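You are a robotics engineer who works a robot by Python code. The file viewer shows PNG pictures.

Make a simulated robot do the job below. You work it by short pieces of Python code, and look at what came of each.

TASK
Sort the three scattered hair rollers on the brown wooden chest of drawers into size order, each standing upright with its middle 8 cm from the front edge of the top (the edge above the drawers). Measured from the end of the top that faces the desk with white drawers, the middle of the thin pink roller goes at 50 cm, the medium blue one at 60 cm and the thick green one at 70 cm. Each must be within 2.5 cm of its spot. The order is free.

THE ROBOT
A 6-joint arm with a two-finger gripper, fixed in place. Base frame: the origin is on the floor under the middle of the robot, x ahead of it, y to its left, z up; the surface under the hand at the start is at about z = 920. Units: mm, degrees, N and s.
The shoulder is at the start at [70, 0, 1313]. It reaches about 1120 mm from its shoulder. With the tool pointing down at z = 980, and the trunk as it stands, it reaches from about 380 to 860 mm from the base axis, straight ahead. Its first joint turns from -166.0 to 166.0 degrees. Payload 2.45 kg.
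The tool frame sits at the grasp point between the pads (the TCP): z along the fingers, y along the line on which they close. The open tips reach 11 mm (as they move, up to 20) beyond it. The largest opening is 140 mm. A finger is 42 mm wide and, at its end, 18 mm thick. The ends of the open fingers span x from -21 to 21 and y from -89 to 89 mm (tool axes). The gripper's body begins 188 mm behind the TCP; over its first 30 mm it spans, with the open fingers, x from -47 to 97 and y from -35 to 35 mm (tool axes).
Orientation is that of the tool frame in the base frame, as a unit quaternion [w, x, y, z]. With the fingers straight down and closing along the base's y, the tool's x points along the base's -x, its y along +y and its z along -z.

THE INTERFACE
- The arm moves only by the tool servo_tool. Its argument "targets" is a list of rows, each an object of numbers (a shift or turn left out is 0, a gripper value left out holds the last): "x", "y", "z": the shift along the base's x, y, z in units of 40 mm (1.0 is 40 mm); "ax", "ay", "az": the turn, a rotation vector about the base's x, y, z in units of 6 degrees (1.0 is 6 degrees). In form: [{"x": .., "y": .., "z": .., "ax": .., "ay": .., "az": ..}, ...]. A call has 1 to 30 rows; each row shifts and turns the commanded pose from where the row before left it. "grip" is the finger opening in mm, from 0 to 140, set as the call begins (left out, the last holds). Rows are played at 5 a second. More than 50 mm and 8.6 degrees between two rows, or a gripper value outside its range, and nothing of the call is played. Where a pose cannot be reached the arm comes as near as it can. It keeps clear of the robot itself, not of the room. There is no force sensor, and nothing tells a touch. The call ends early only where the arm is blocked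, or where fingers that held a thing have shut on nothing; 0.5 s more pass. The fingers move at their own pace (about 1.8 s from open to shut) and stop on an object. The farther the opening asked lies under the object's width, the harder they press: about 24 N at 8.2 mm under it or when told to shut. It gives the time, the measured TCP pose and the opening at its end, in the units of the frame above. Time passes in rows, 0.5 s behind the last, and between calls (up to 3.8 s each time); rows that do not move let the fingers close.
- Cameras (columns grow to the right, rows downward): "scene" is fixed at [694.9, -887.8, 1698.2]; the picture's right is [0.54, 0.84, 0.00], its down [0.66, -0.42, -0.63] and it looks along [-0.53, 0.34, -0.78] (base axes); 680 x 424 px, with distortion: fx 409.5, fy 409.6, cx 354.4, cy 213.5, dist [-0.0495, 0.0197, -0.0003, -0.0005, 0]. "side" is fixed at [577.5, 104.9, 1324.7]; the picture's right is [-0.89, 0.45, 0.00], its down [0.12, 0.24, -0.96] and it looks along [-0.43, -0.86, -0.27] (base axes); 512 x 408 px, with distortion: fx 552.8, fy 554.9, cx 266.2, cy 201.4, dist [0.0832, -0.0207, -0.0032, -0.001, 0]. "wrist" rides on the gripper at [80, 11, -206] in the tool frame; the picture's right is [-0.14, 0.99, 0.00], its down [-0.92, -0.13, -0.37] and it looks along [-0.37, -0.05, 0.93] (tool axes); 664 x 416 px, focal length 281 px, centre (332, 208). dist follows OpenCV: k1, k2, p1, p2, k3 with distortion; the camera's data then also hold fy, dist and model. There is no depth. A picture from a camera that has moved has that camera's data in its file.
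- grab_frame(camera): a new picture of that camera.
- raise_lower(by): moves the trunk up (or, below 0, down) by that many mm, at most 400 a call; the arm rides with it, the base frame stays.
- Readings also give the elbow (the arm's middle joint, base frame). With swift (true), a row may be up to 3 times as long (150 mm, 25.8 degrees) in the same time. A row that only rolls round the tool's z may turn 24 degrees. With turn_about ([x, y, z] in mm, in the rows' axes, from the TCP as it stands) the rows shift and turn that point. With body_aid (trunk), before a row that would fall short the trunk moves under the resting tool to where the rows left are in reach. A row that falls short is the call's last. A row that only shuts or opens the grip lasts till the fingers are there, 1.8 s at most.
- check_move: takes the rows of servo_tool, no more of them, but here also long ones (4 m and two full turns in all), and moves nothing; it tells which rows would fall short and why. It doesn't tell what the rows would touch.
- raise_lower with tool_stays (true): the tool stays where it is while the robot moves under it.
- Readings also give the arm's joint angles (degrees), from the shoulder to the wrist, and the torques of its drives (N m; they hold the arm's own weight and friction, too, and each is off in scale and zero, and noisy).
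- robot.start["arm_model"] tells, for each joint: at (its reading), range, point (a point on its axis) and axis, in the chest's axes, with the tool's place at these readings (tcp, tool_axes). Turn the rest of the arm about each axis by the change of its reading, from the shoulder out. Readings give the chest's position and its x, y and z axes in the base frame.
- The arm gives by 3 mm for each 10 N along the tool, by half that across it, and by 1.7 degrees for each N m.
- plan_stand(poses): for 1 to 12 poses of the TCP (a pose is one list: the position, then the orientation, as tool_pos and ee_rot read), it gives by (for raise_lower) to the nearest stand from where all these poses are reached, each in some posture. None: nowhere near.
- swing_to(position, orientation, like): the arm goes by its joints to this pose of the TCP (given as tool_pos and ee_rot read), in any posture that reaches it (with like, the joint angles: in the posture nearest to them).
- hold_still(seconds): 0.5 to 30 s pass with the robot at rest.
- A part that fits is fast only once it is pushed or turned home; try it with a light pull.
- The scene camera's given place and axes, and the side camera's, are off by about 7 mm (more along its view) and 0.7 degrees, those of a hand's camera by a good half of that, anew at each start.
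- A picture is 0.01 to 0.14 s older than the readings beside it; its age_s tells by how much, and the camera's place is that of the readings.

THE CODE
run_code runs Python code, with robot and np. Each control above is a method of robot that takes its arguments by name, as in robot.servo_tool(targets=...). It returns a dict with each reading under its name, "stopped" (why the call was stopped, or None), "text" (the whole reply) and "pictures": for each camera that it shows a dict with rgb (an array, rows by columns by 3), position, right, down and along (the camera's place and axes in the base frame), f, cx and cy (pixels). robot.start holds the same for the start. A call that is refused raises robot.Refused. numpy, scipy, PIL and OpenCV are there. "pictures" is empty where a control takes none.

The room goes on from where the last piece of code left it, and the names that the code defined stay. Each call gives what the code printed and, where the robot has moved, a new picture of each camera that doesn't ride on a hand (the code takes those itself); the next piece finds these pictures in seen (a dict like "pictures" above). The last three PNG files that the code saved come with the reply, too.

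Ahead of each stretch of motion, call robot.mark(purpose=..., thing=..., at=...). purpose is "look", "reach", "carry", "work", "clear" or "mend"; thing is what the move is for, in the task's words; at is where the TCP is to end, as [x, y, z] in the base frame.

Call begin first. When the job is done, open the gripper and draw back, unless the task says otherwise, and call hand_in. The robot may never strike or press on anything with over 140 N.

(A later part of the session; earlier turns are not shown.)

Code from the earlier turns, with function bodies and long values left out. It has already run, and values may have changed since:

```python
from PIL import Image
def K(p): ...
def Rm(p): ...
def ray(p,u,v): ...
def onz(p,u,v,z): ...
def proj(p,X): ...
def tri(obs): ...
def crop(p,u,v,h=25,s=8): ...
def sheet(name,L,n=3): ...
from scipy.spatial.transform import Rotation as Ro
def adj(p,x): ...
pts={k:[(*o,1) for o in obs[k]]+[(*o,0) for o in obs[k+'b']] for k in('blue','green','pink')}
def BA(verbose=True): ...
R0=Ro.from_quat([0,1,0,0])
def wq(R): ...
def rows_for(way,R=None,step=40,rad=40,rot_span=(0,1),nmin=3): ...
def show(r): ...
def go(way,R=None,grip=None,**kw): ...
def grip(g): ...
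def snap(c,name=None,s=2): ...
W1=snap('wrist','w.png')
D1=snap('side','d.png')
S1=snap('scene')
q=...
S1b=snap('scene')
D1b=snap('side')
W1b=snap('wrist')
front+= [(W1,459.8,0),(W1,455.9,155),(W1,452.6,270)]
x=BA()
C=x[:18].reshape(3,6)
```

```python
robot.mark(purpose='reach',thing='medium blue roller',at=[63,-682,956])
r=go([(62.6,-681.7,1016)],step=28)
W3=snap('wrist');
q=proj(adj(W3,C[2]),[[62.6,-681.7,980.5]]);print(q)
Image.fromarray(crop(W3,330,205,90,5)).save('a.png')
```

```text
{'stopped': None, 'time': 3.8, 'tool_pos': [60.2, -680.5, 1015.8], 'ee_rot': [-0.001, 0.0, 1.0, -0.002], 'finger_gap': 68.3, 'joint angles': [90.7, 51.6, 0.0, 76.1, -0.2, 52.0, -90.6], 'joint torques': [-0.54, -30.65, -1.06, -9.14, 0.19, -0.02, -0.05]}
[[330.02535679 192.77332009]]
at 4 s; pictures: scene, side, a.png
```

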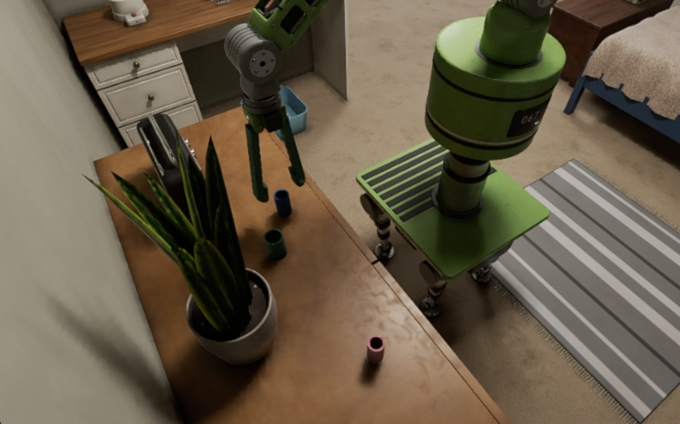

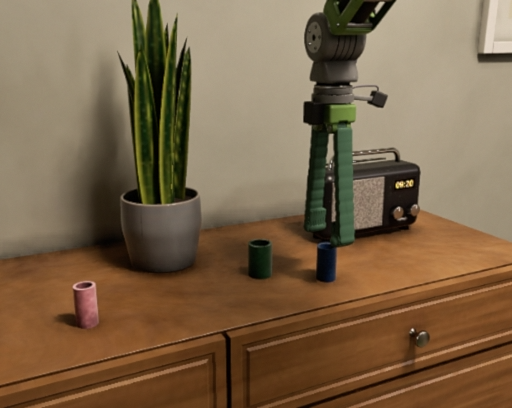

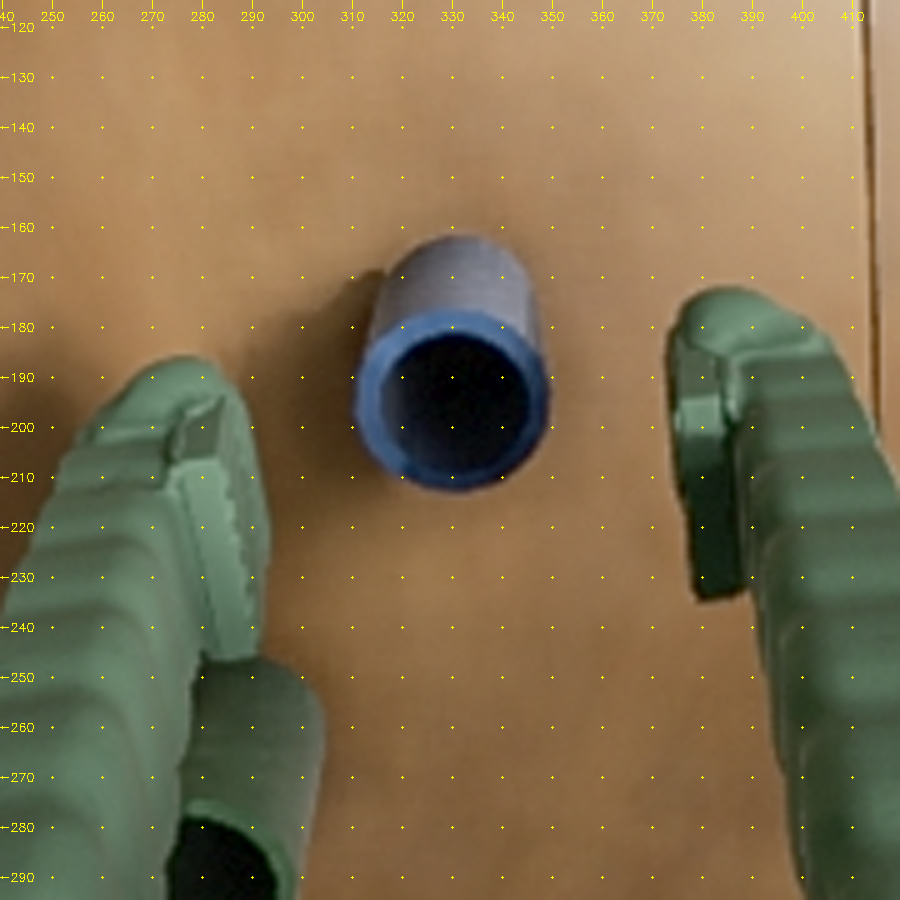

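```python
pts['blue2'].append((W3,330.1,194.7,1))
r=go([(63.5,-682.3,955)],step=28)
r=grip(27)
W4=snap('wrist');D4=snap('side')
sheet('a.png',[crop(W4,330,215,60,5),crop(D4,326,250,50,6)],2)
```

```text
{'stopped': None, 'time': 5.0, 'tool_pos': [61.7, -684.3, 954.2], 'ee_rot': [0.0, 0.0, 1.0, 0.0], 'finger_gap': 68.3, 'joint angles': [90.6, 57.4, 0.0, 74.9, -0.1, 47.7, -90.5], 'joint torques': [-0.87, -32.97, -0.95, -8.45, 0.16, -0.13, -0.05]}
{'stopped': None, 'time': 6.4, 'tool_pos': [61.7, -684.2, 954.5], 'ee_rot': [0.0, 0.0, 1.0, -0.001], 'finger_gap': 36.1, 'joint angles': [90.6, 57.3, 0.0, 75.0, -0.1, 47.6, -90.5], 'joint torques': [-1.23, -32.03, -1.05, -8.78, 0.12, -0.07, 0.01]}
at 6 s; pictures: scene, side, a.png
```

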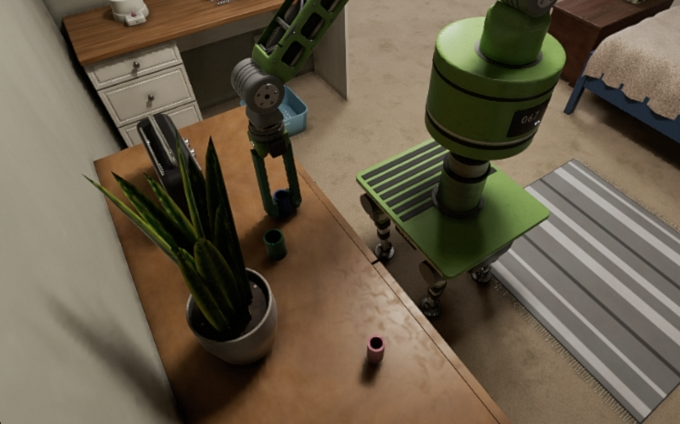

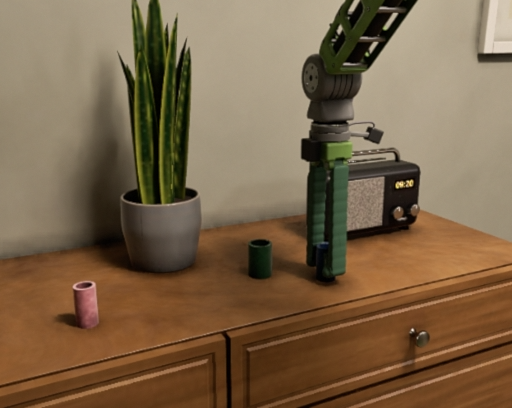

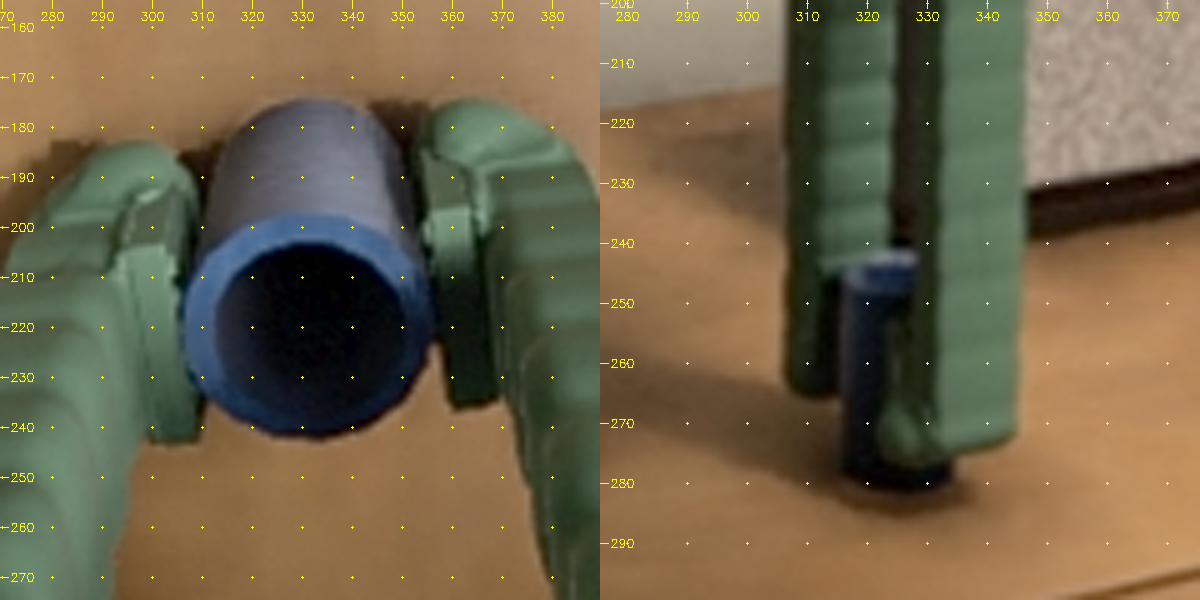

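```python
robot.mark(purpose='carry',thing='medium blue roller',at=[204,-667,955])
r=go([(63.5,-682.3,1015),(204,-666.5,1015),(204,-666.5,955)],step=32,rad=35)
W5=snap('wrist','w.png');D5=snap('side')
u,v=proj(D5,[204,-667,950])[0]
sheet('a.png',[crop(W5,330,215,60,5),crop(D5,int(u),int(v),50,6)],2)
```

```text
{'stopped': None, 'time': 9.0, 'tool_pos': [203.9, -666.0, 956.5], 'ee_rot': [0.003, 0.0, 1.0, 0.001], 'finger_gap': 36.1, 'joint angles': [78.7, 56.7, 0.0, 76.1, 0.4, 47.1, -78.9], 'joint torques': [-1.05, -32.57, -1.03, -8.26, 0.06, -0.1, 0.04]}
at 9 s; pictures: scene, side, w.png, a.png
```

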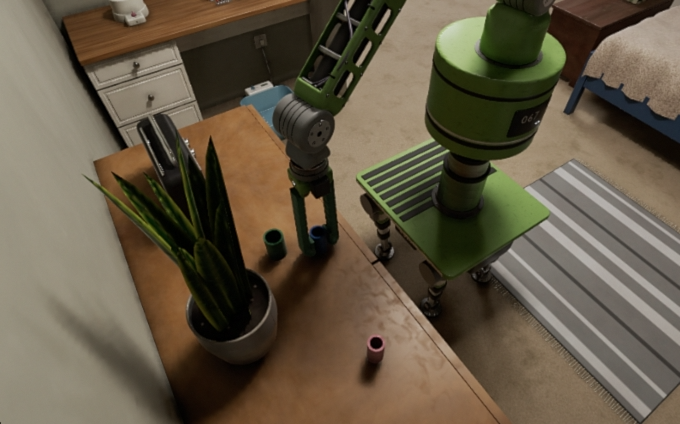

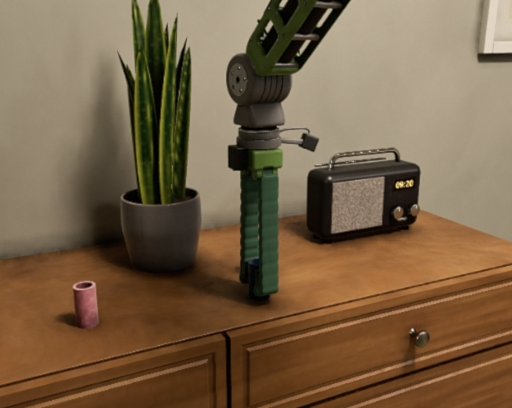

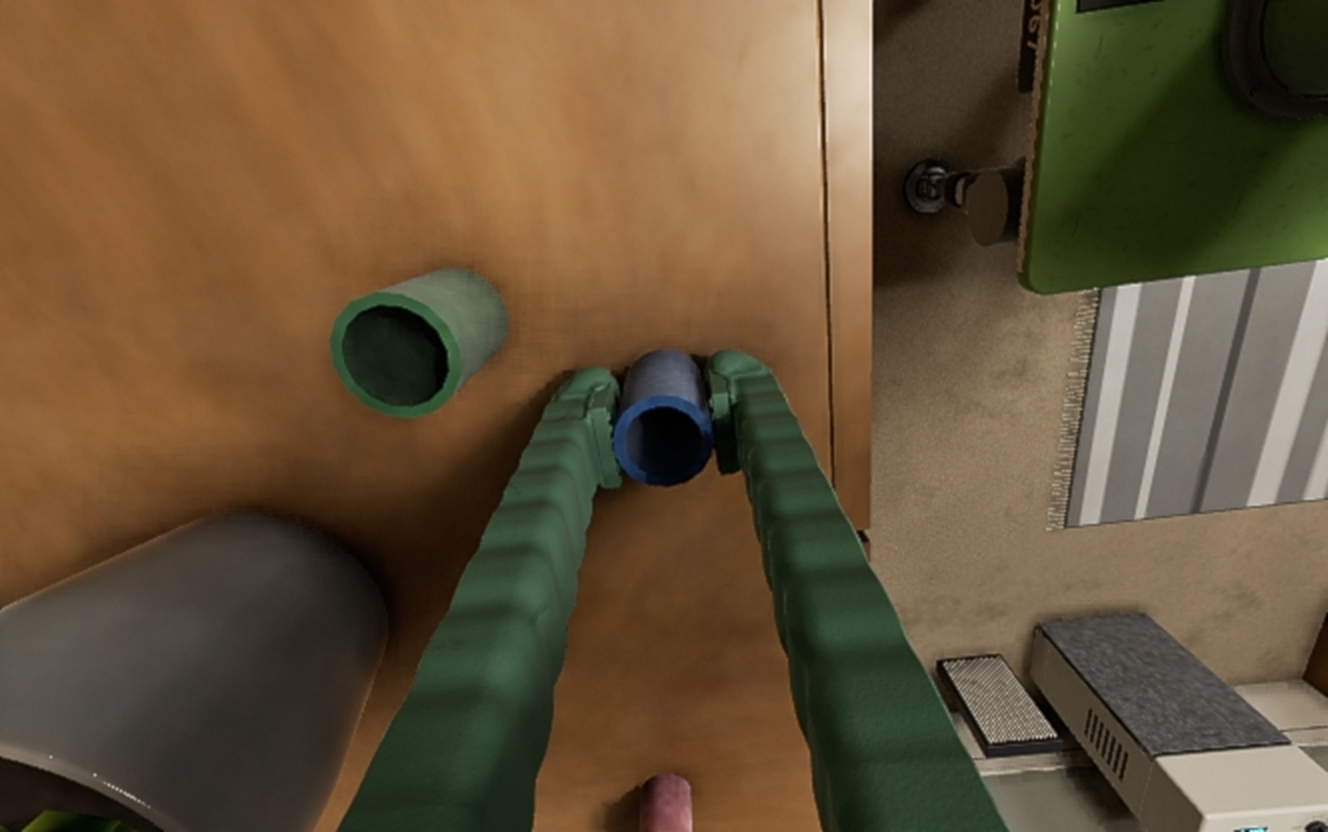

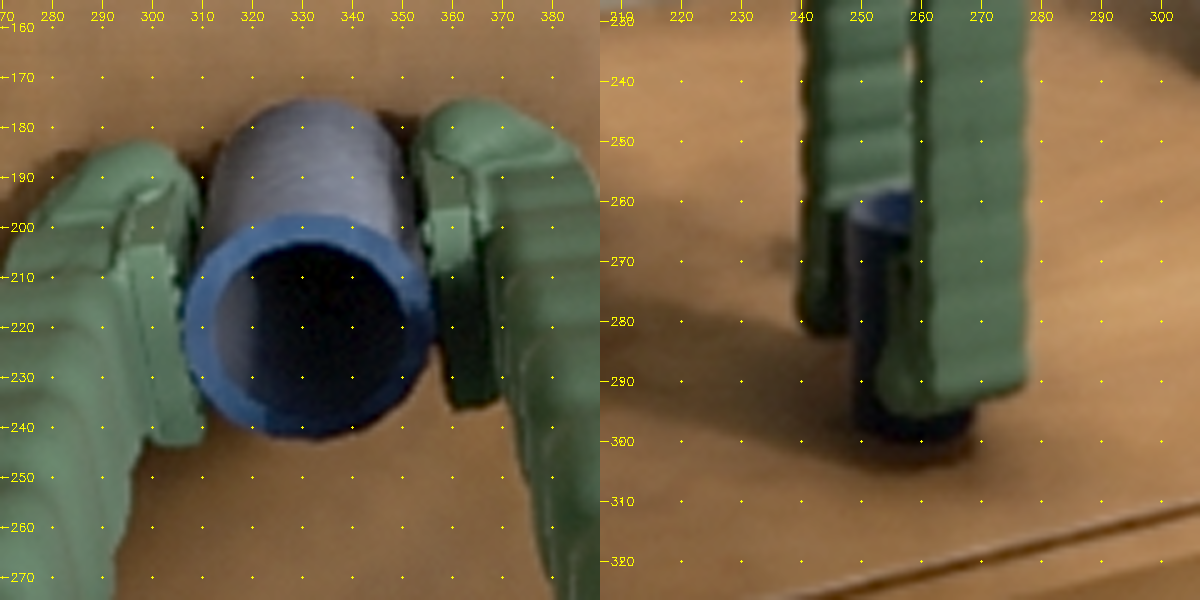

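```python
print('green',onz(adj(W5,C[2]),198,177.5,980.5),'edge',onz(adj(W5,C[2]),415.5,200,917))
r=go([(204,-666.5,953)],nmin=1)
robot.mark(purpose='clear',thing='medium blue roller',at=[204,-667,1015])
r=grip(60)
W6=snap('wrist','w.png')
```

```text
green [ 163.50442247 -749.05778472  980.5       ] edge [ 224.71220586 -588.04869588  917.        ]
{'stopped': None, 'time': 9.5, 'tool_pos': [204.0, -665.4, 955.3], 'ee_rot': [0.002, 0.0, 1.0, 0.001], 'finger_gap': 36.1, 'joint angles': [78.7, 56.8, 0.0, 76.1, 0.3, 47.0, -78.8], 'joint torques': [-1.62, -30.18, -0.82, -7.66, 0.02, -0.33, 0.06]}
{'stopped': None, 'time': 10.5, 'tool_pos': [204.7, -665.1, 953.6], 'ee_rot': [0.002, 0.0, 1.0, 0.0], 'finger_gap': 59.7, 'joint angles': [78.7, 56.9, 0.0, 76.1, 0.3, 46.9, -78.8], 'joint torques': [-0.91, -32.23, -0.78, -8.42, 0.16, -0.05, -0.02]}
at 11 s; pictures: scene, side, w.png
```

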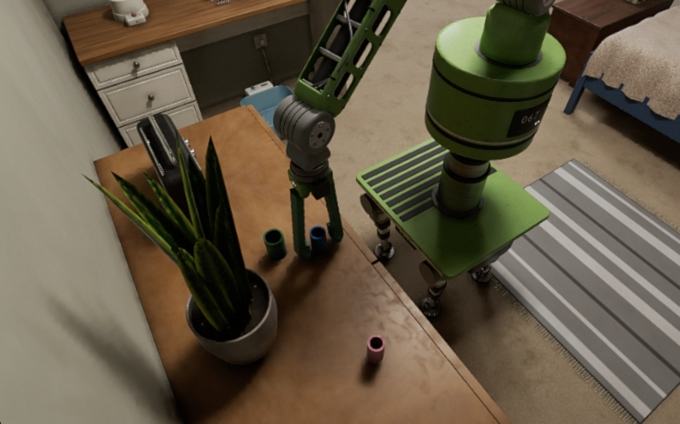

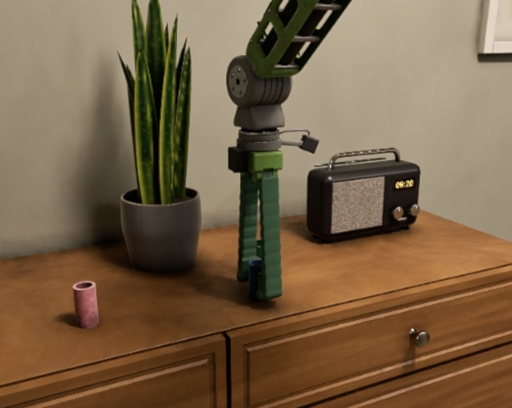

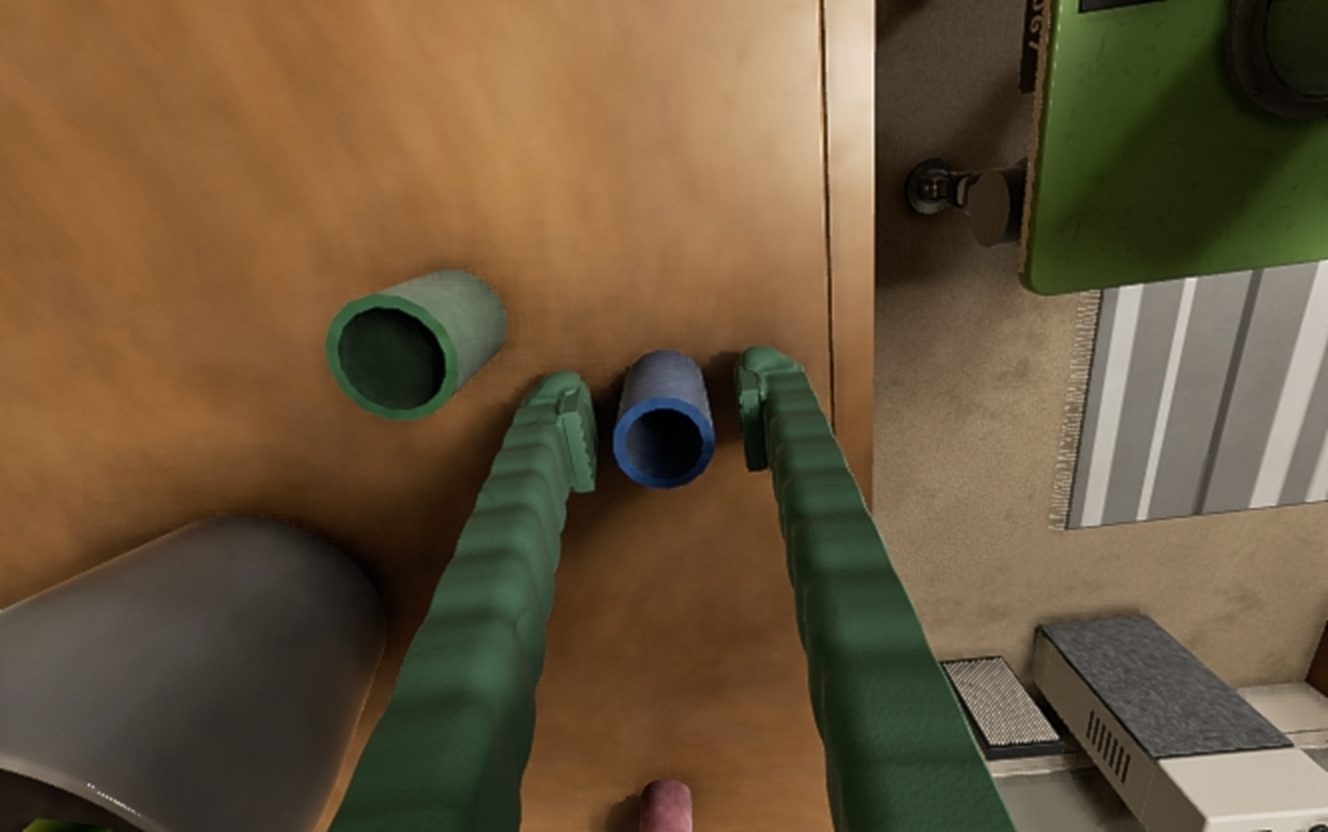

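```python
R1=Ro.from_euler('z',12,degrees=True)*R0
robot.mark(purpose='reach',thing='thick green roller',at=[163,-749,955])
r=go([(204,-666.5,1035),(163.4,-749.2,1020)],R=R1,grip=72,step=32,rad=30,rot_span=(.3,1))
W7=snap('wrist','w.png')
print(proj(adj(W7,C[2]),[[163.4,-749.2,980.5]]))
Image.fromarray(crop(W7,360,205,100,5)).save('a.png')
```

```text
{'stopped': None, 'time': 12.6, 'tool_pos': [163.7, -749.5, 1021.6], 'ee_rot': [0.002, -0.106, 0.994, 0.0], 'finger_gap': 71.5, 'joint angles': [83.0, 63.1, 0.0, 51.5, 0.2, 65.5, -95.2], 'joint torques': [-1.37, -34.65, -1.07, -9.7, 0.17, -0.07, 0.02]}
[[330.32731569 188.78374835]]
at 13 s; pictures: scene, side, w.png, a.png
```

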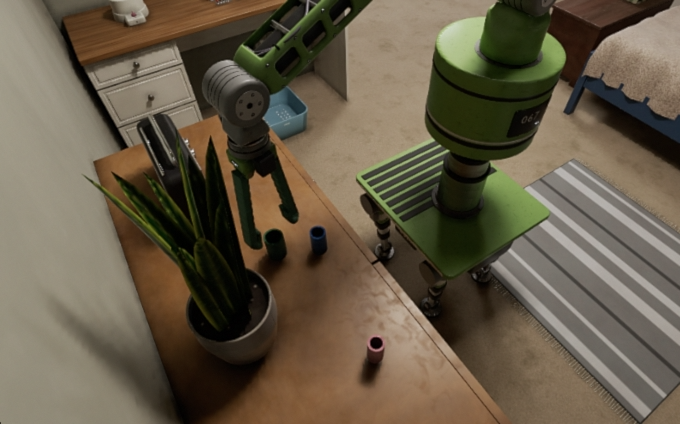

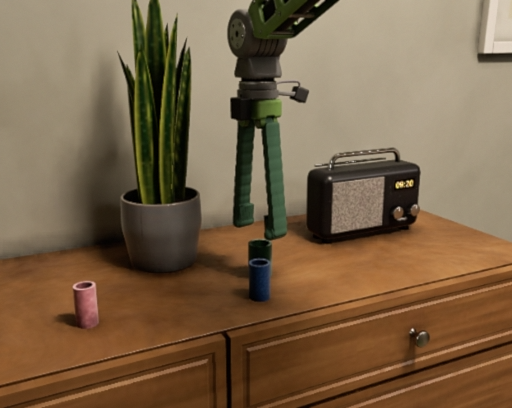

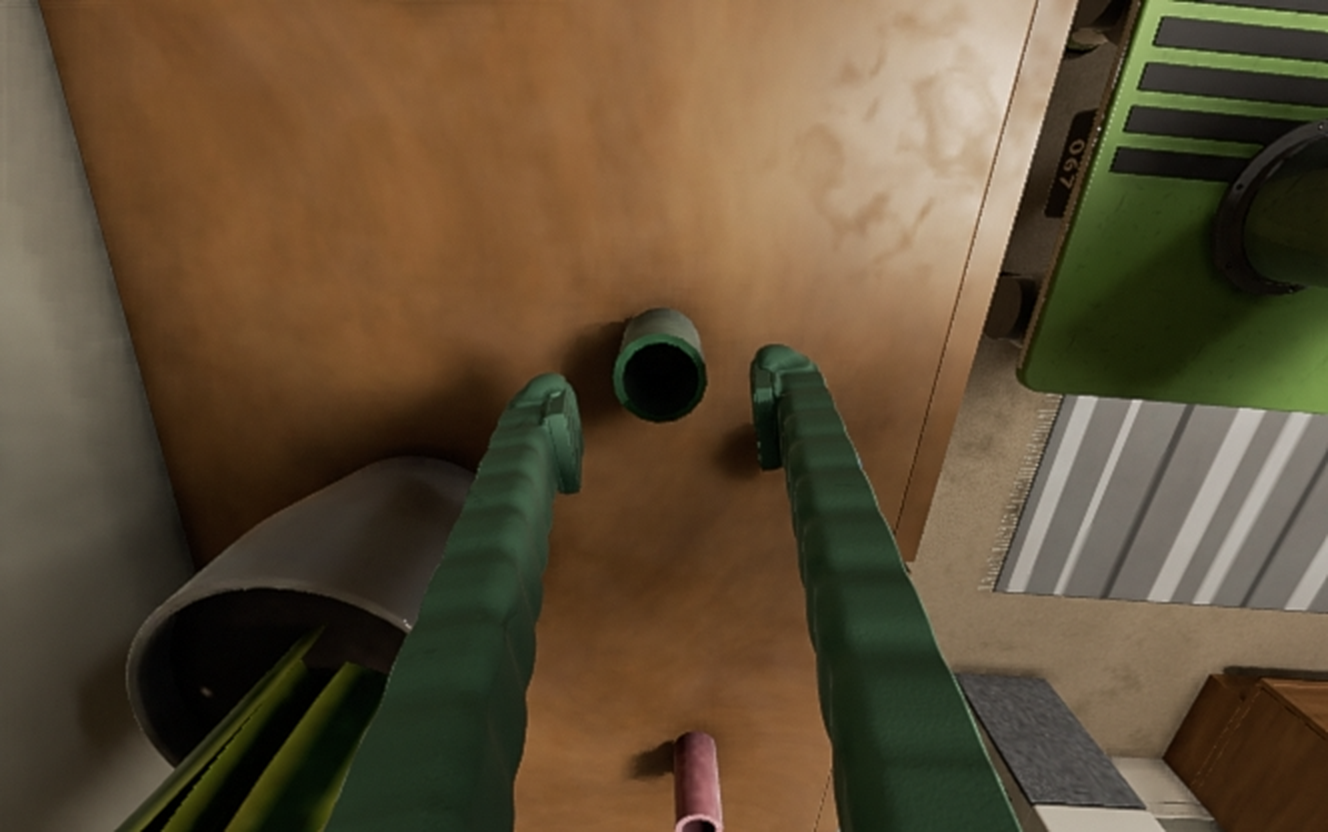

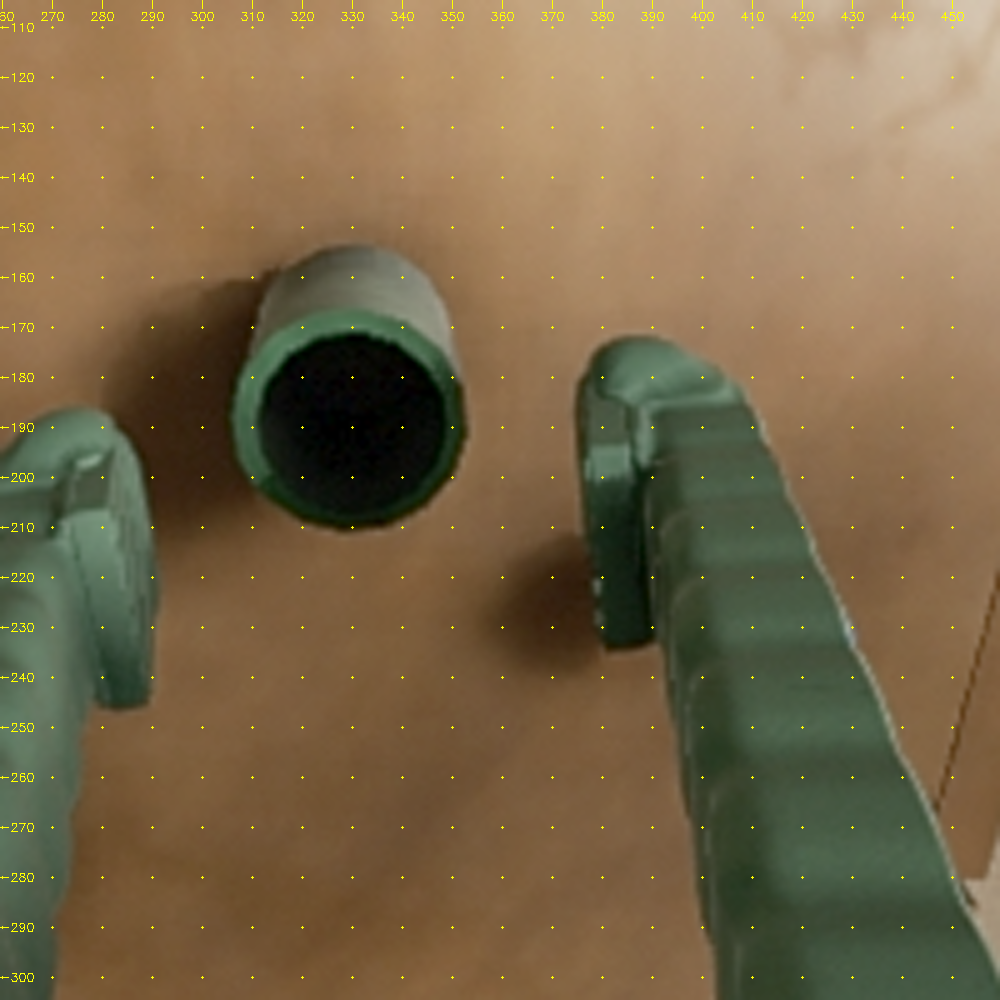

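```python
pts['green']+=[(W7,329.6,188.6,1)]
r=go([(163.4,-749.6,955)],step=28)
r=grip(35)
zg=r['tool_pos'][2]
W8=snap('wrist');S8=snap('scene')
sheet('a.png',[crop(W8,330,215,60,5),crop(S8,290,240,50,6)],2)
```

```text
{'stopped': None, 'time': 13.8, 'tool_pos': [164.4, -747.7, 956.2], 'ee_rot': [0.002, -0.106, 0.994, -0.001], 'finger_gap': 71.5, 'joint angles': [83.0, 68.0, 0.0, 51.8, 0.2, 60.2, -95.3], 'joint torques': [-1.48, -35.71, -0.99, -9.59, 0.15, -0.09, 0.06]}
{'stopped': None, 'time': 15.4, 'tool_pos': [164.5, -747.9, 956.6], 'ee_rot': [0.002, -0.106, 0.994, -0.001], 'finger_gap': 42.7, 'joint angles': [83.0, 68.0, 0.0, 51.8, 0.2, 60.2, -95.3], 'joint torques': [-1.08, -34.86, -0.85, -9.74, 0.12, -0.08, 0.02]}
at 15 s; pictures: scene, side, a.png
```

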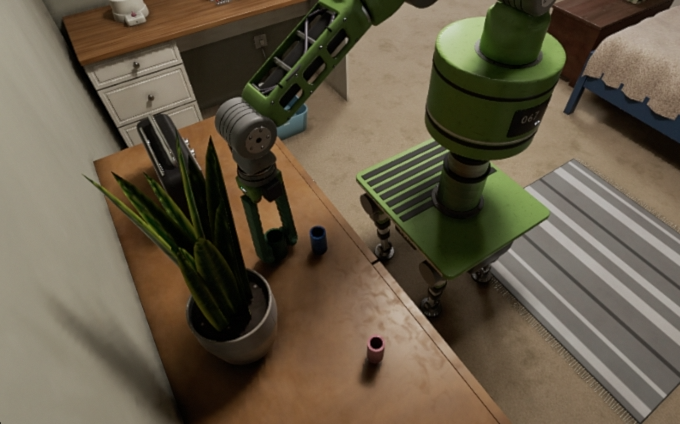

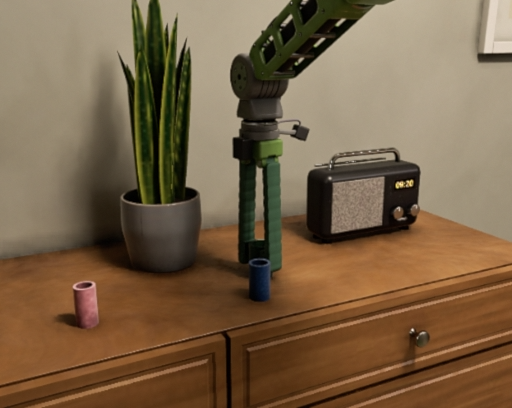

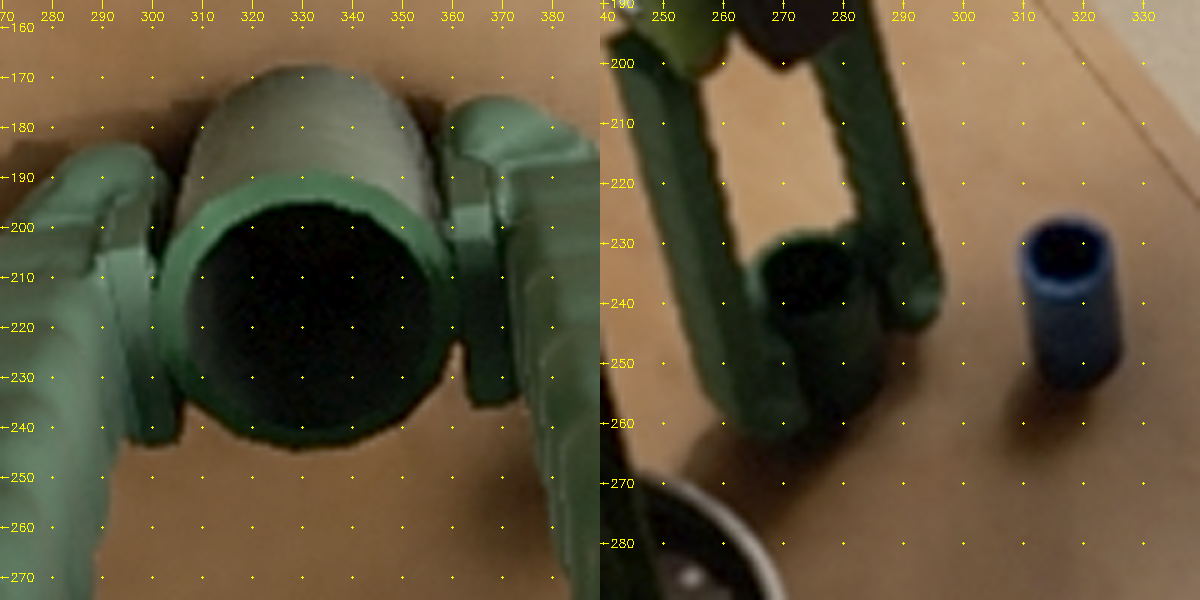

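```python
robot.mark(purpose='carry',thing='thick green roller',at=[304,-668,955])
r=go([(163.4,-749.6,1048),(228,-690,1050),(304,-668,1045),(304,-668,954.5)],step=36,rad=35)
W9=snap('wrist','w.png');D9=snap('side')
u,v=proj(D9,[304,-667,950])[0]
sheet('a.png',[crop(W9,330,215,60,5),crop(D9,int(u),int(v),50,6)],2)
```

```text
{'stopped': None, 'time': 18.1, 'tool_pos': [305.4, -667.2, 954.2], 'ee_rot': [0.002, -0.106, 0.994, -0.001], 'finger_gap': 42.7, 'joint angles': [70.7, 60.3, 0.0, 68.3, 0.3, 51.3, -83.1], 'joint torques': [-1.76, -33.39, -1.03, -8.64, 0.12, -0.09, 0.02]}
at 18 s; pictures: scene, side, w.png, a.png
```

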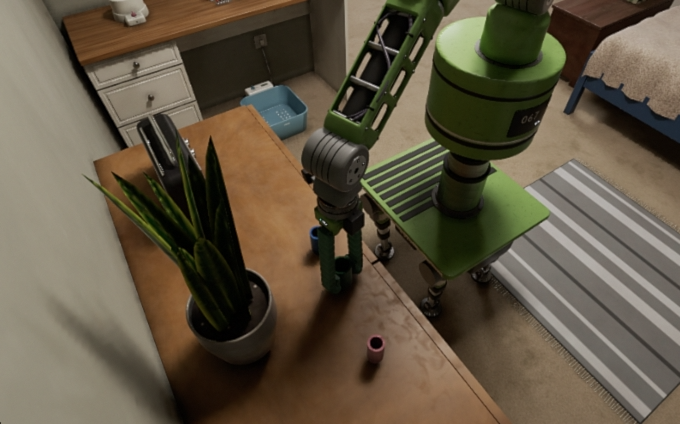

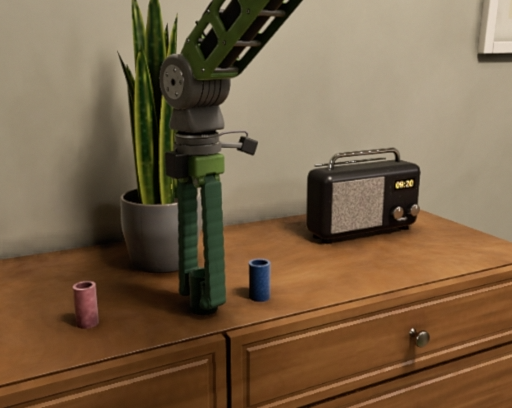

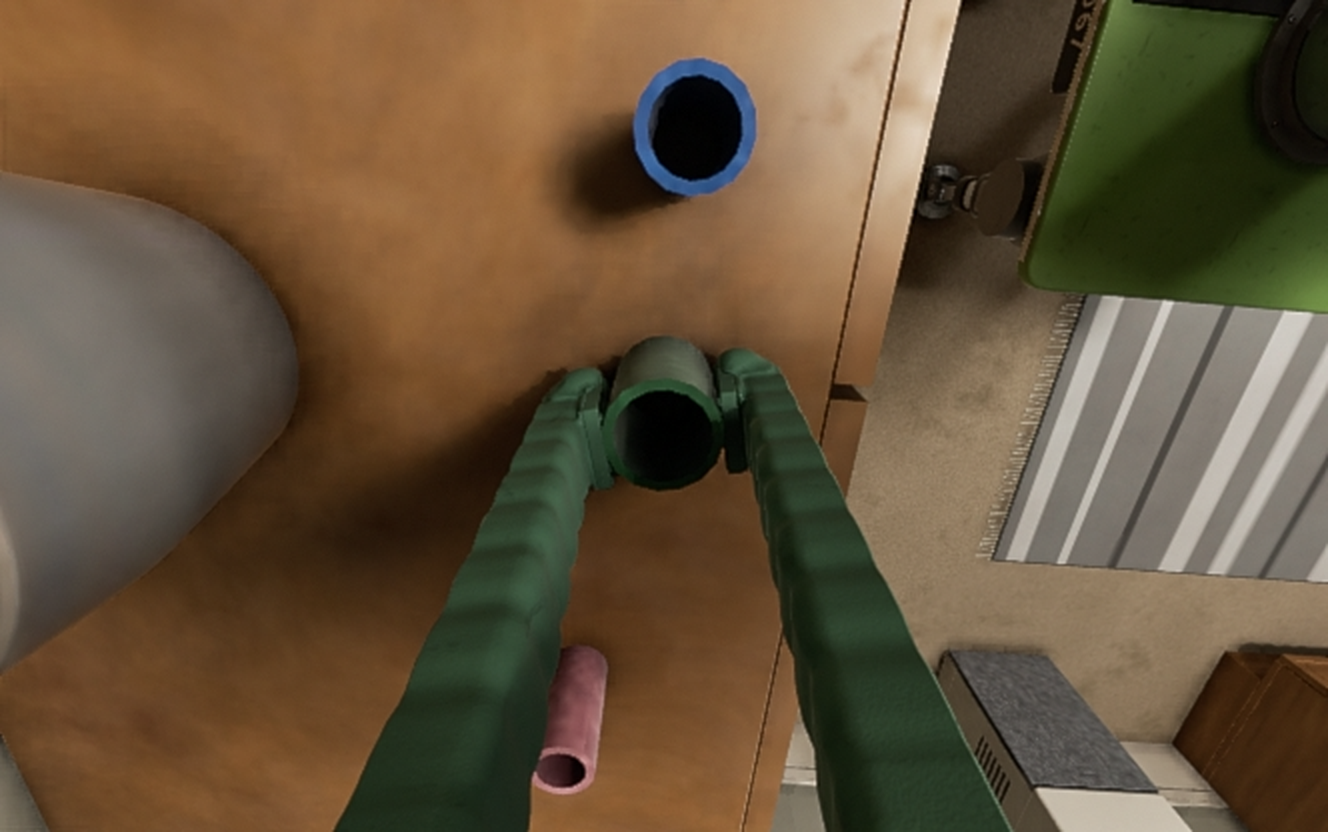

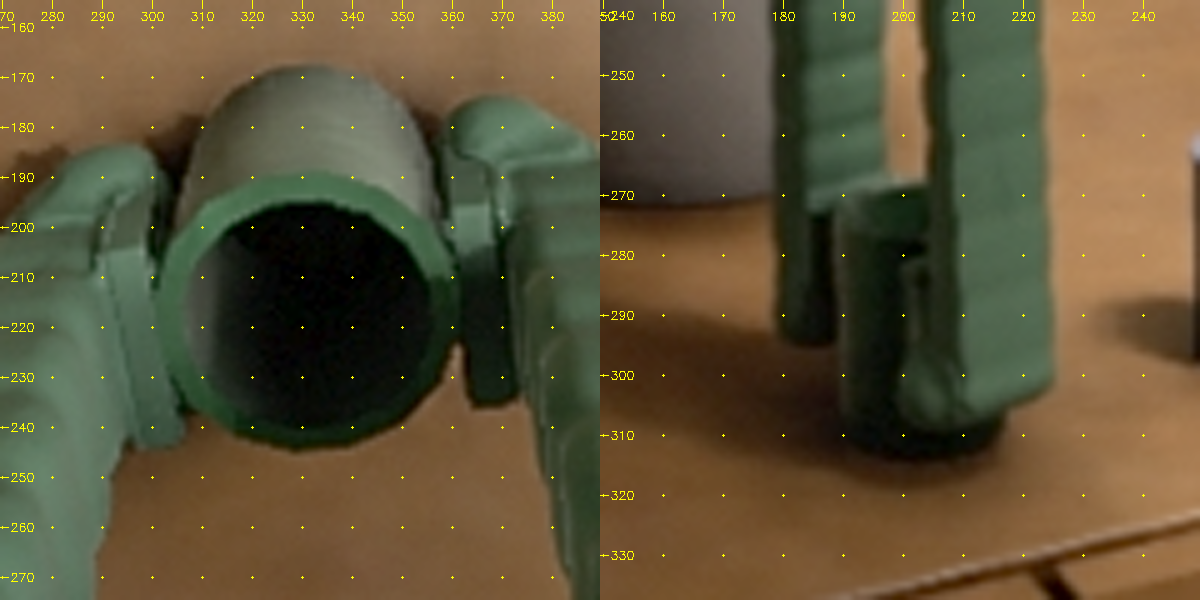

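```python
print('pink',onz(adj(W9,C[2]),280.5,385,980.5),'blue',onz(adj(W9,C[2]),347.3,63.5,980.5),'gap',onz(adj(W9,C[2]),415.5,195,917))
robot.mark(purpose='clear',thing='thick green roller',at=[304,-668,1035])
r=grip(66)
R2=Ro.from_euler('y',-12,degrees=True)*R0
way=[(304,-668,1042),(477.6,-699,1022)]
kw=dict(step=38,rad=32,rot_span=(.3,1))
t=robot.check_move(targets=rows_for(way,R2,**kw)[0])['text'];print(t)
assert 'every row' in t
robot.mark(purpose='reach',thing='thin pink roller',at=[478,-699,956])
r=go(way,R=R2,**kw)
W10=snap('wrist','w.png')
print(proj(adj(W10,C[2]),[[477.6,-699,980.5]]))
Image.fromarray(crop(W10,330,195,80,5)).save('a.png')
```

```text
pink [ 477.19576243 -699.38805277  980.5       ] blue [ 206.90519749 -664.60867768  980.5       ] gap [ 303.30175607 -588.12510072  917.        ]
{'stopped': None, 'time': 19.1, 'tool_pos': [305.5, -667.1, 954.2], 'ee_rot': [0.002, -0.106, 0.994, -0.001], 'finger_gap': 66.0, 'joint angles': [70.7, 60.3, 0.0, 68.4, 0.3, 51.3, -83.0], 'joint torques': [-1.31, -32.79, -0.96, -8.97, 0.11, -0.03, 0.0]}
every row is in reach
{'stopped': None, 'time': 21.7, 'tool_pos': [476.3, -697.3, 1026.0], 'ee_rot': [0.104, -0.003, 0.995, 0.001], 'finger_gap': 66.0, 'joint angles': [64.1, 68.6, 0.0, 40.8, 11.8, 66.0, -68.8], 'joint torques': [-0.9, -36.0, -0.97, -9.97, 0.47, -0.23, -0.03]}
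[[328.34228008 181.47567837]]
at 22 s; pictures: scene, side, w.png, a.png
```

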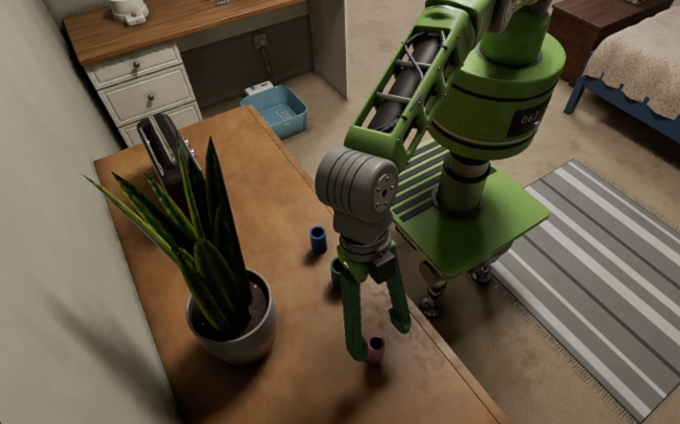

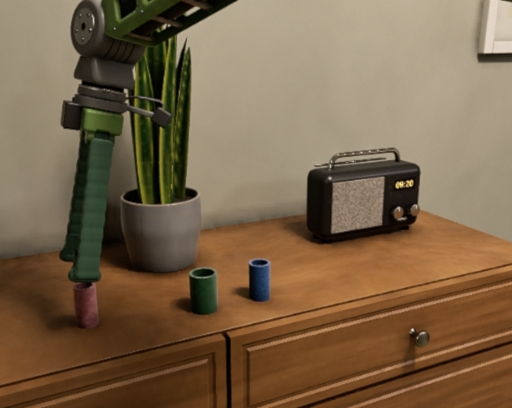

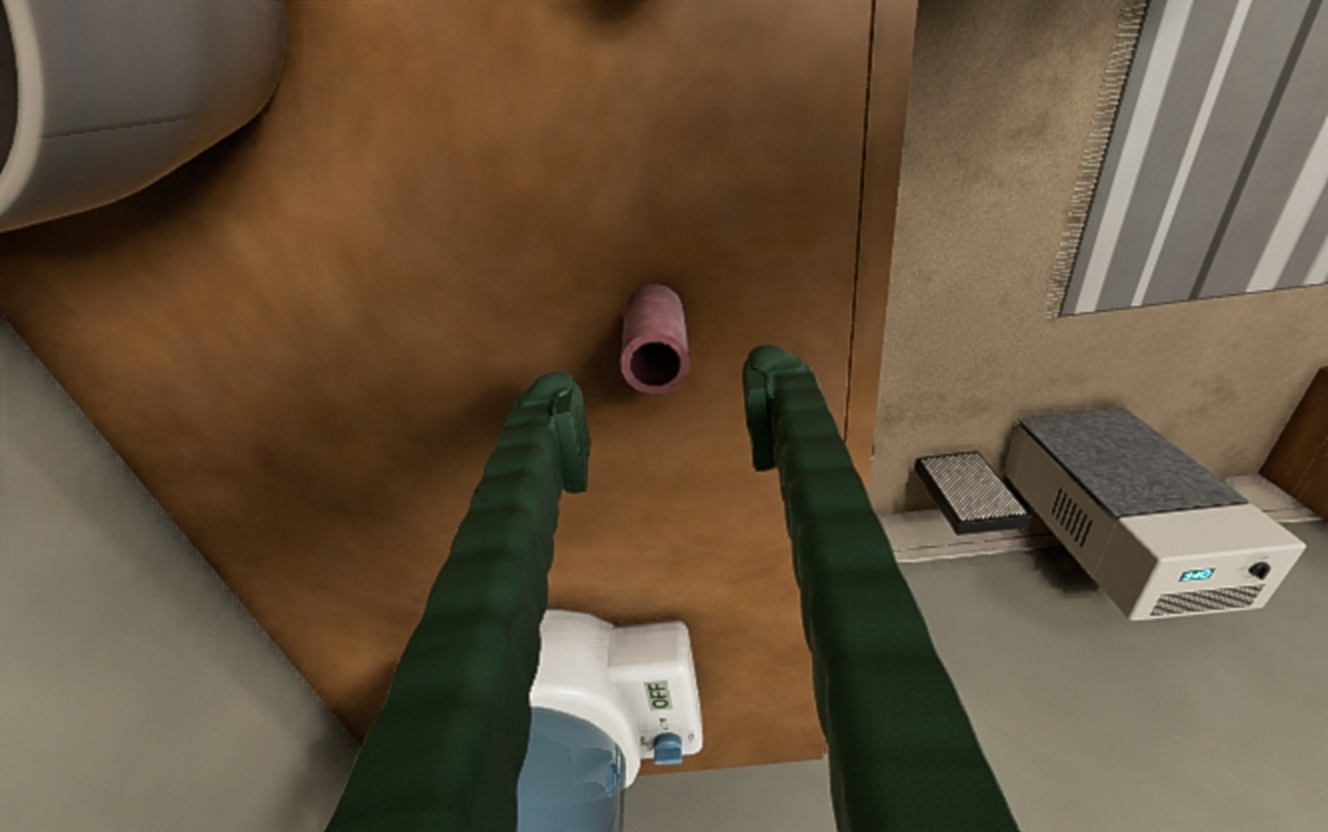

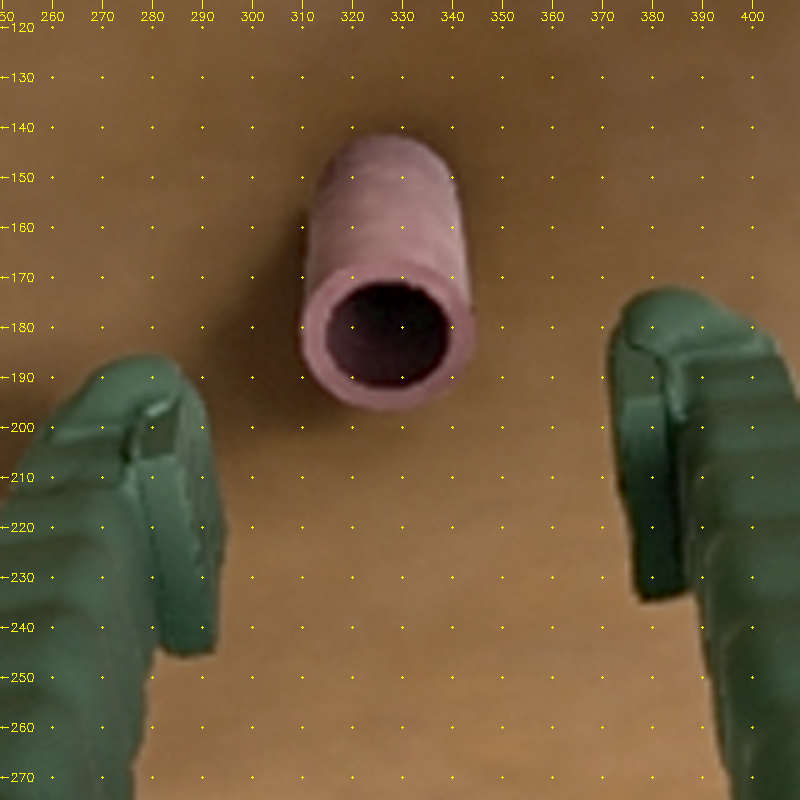

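```python
pts['pink']+=[(W10,327.2,181.3,1)]
r=go([(477.8,-701,954)],step=28)
r=grip(23)
W11=snap('wrist');D11=snap('side')
sheet('a.png',[crop(W11,330,215,60,5),crop(D11,86,295,50,6)],2)
```

```text
{'stopped': None, 'time': 22.9, 'tool_pos': [476.7, -701.3, 955.2], 'ee_rot': [0.105, -0.003, 0.995, 0.001], 'finger_gap': 66.0, 'joint angles': [64.1, 74.8, 0.0, 38.5, 12.3, 62.1, -69.8], 'joint torques': [-1.06, -36.76, -0.95, -9.92, 0.38, -0.25, -0.03]}
{'stopped': None, 'time': 24.5, 'tool_pos': [476.6, -701.1, 955.3], 'ee_rot': [0.104, 0.0, 0.995, 0.0], 'finger_gap': 31.5, 'joint angles': [64.1, 74.7, 0.0, 38.8, 12.3, 61.9, -69.5], 'joint torques': [-1.36, -36.48, -1.14, -10.18, 0.38, -0.14, 0.01]}
at 25 s; pictures: scene, side, a.png
```

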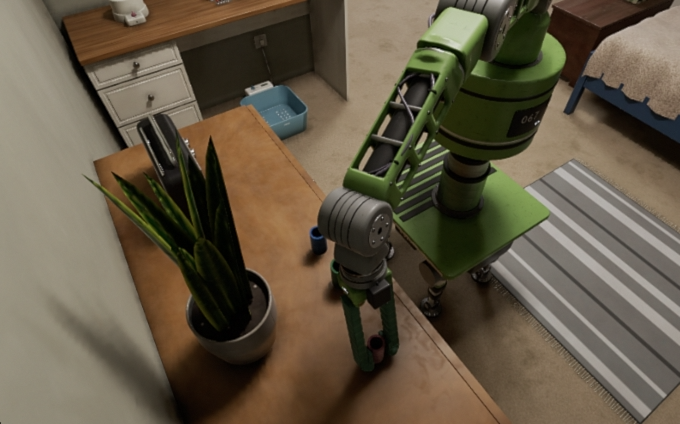

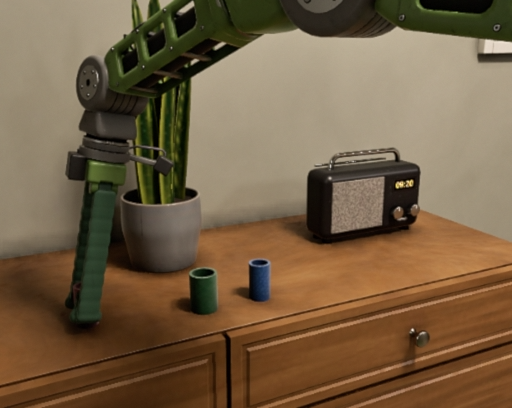

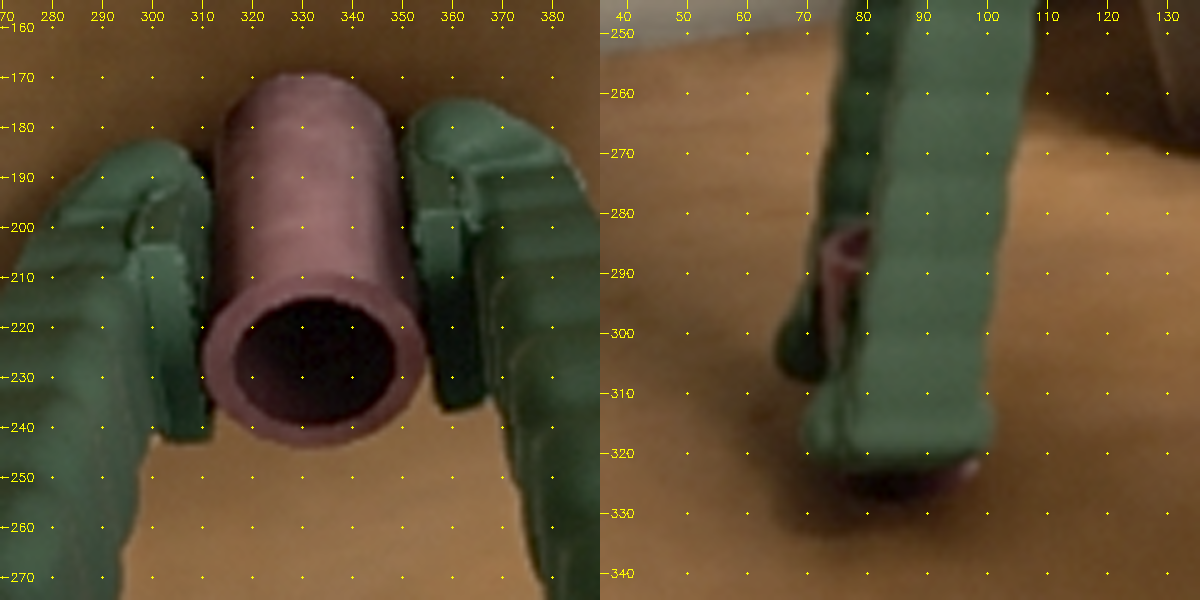

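```python
way=[(477.8,-701,1052),(330,-672,1056),(104,-668.5,1052),(104,-668.5,954)]
kw=dict(step=42,rad=40)
t=robot.check_move(targets=rows_for(way,None,**kw)[0])['text'];print(t)
assert 'every row' in t
robot.mark(purpose='carry',thing='thin pink roller',at=[104,-668,954])
r=go(way,**kw)
W12=snap('wrist','w.png');D12=snap('side')
u,v=proj(D12,[104,-667,950])[0]
sheet('a.png',[crop(W12,330,215,60,5),crop(D12,int(u),int(v),50,6)],2)
```

```text
every row is in reach
{'stopped': None, 'time': 28.2, 'tool_pos': [102.9, -666.3, 955.1], 'ee_rot': [0.104, 0.0, 0.995, 0.0], 'finger_gap': 31.5, 'joint angles': [92.9, 56.3, 0.0, 78.7, 16.5, 46.9, -104.3], 'joint torques': [-1.3, -32.22, -1.07, -8.23, 0.44, -0.08, -0.04]}
at 28 s; pictures: scene, side, w.png, a.png
```

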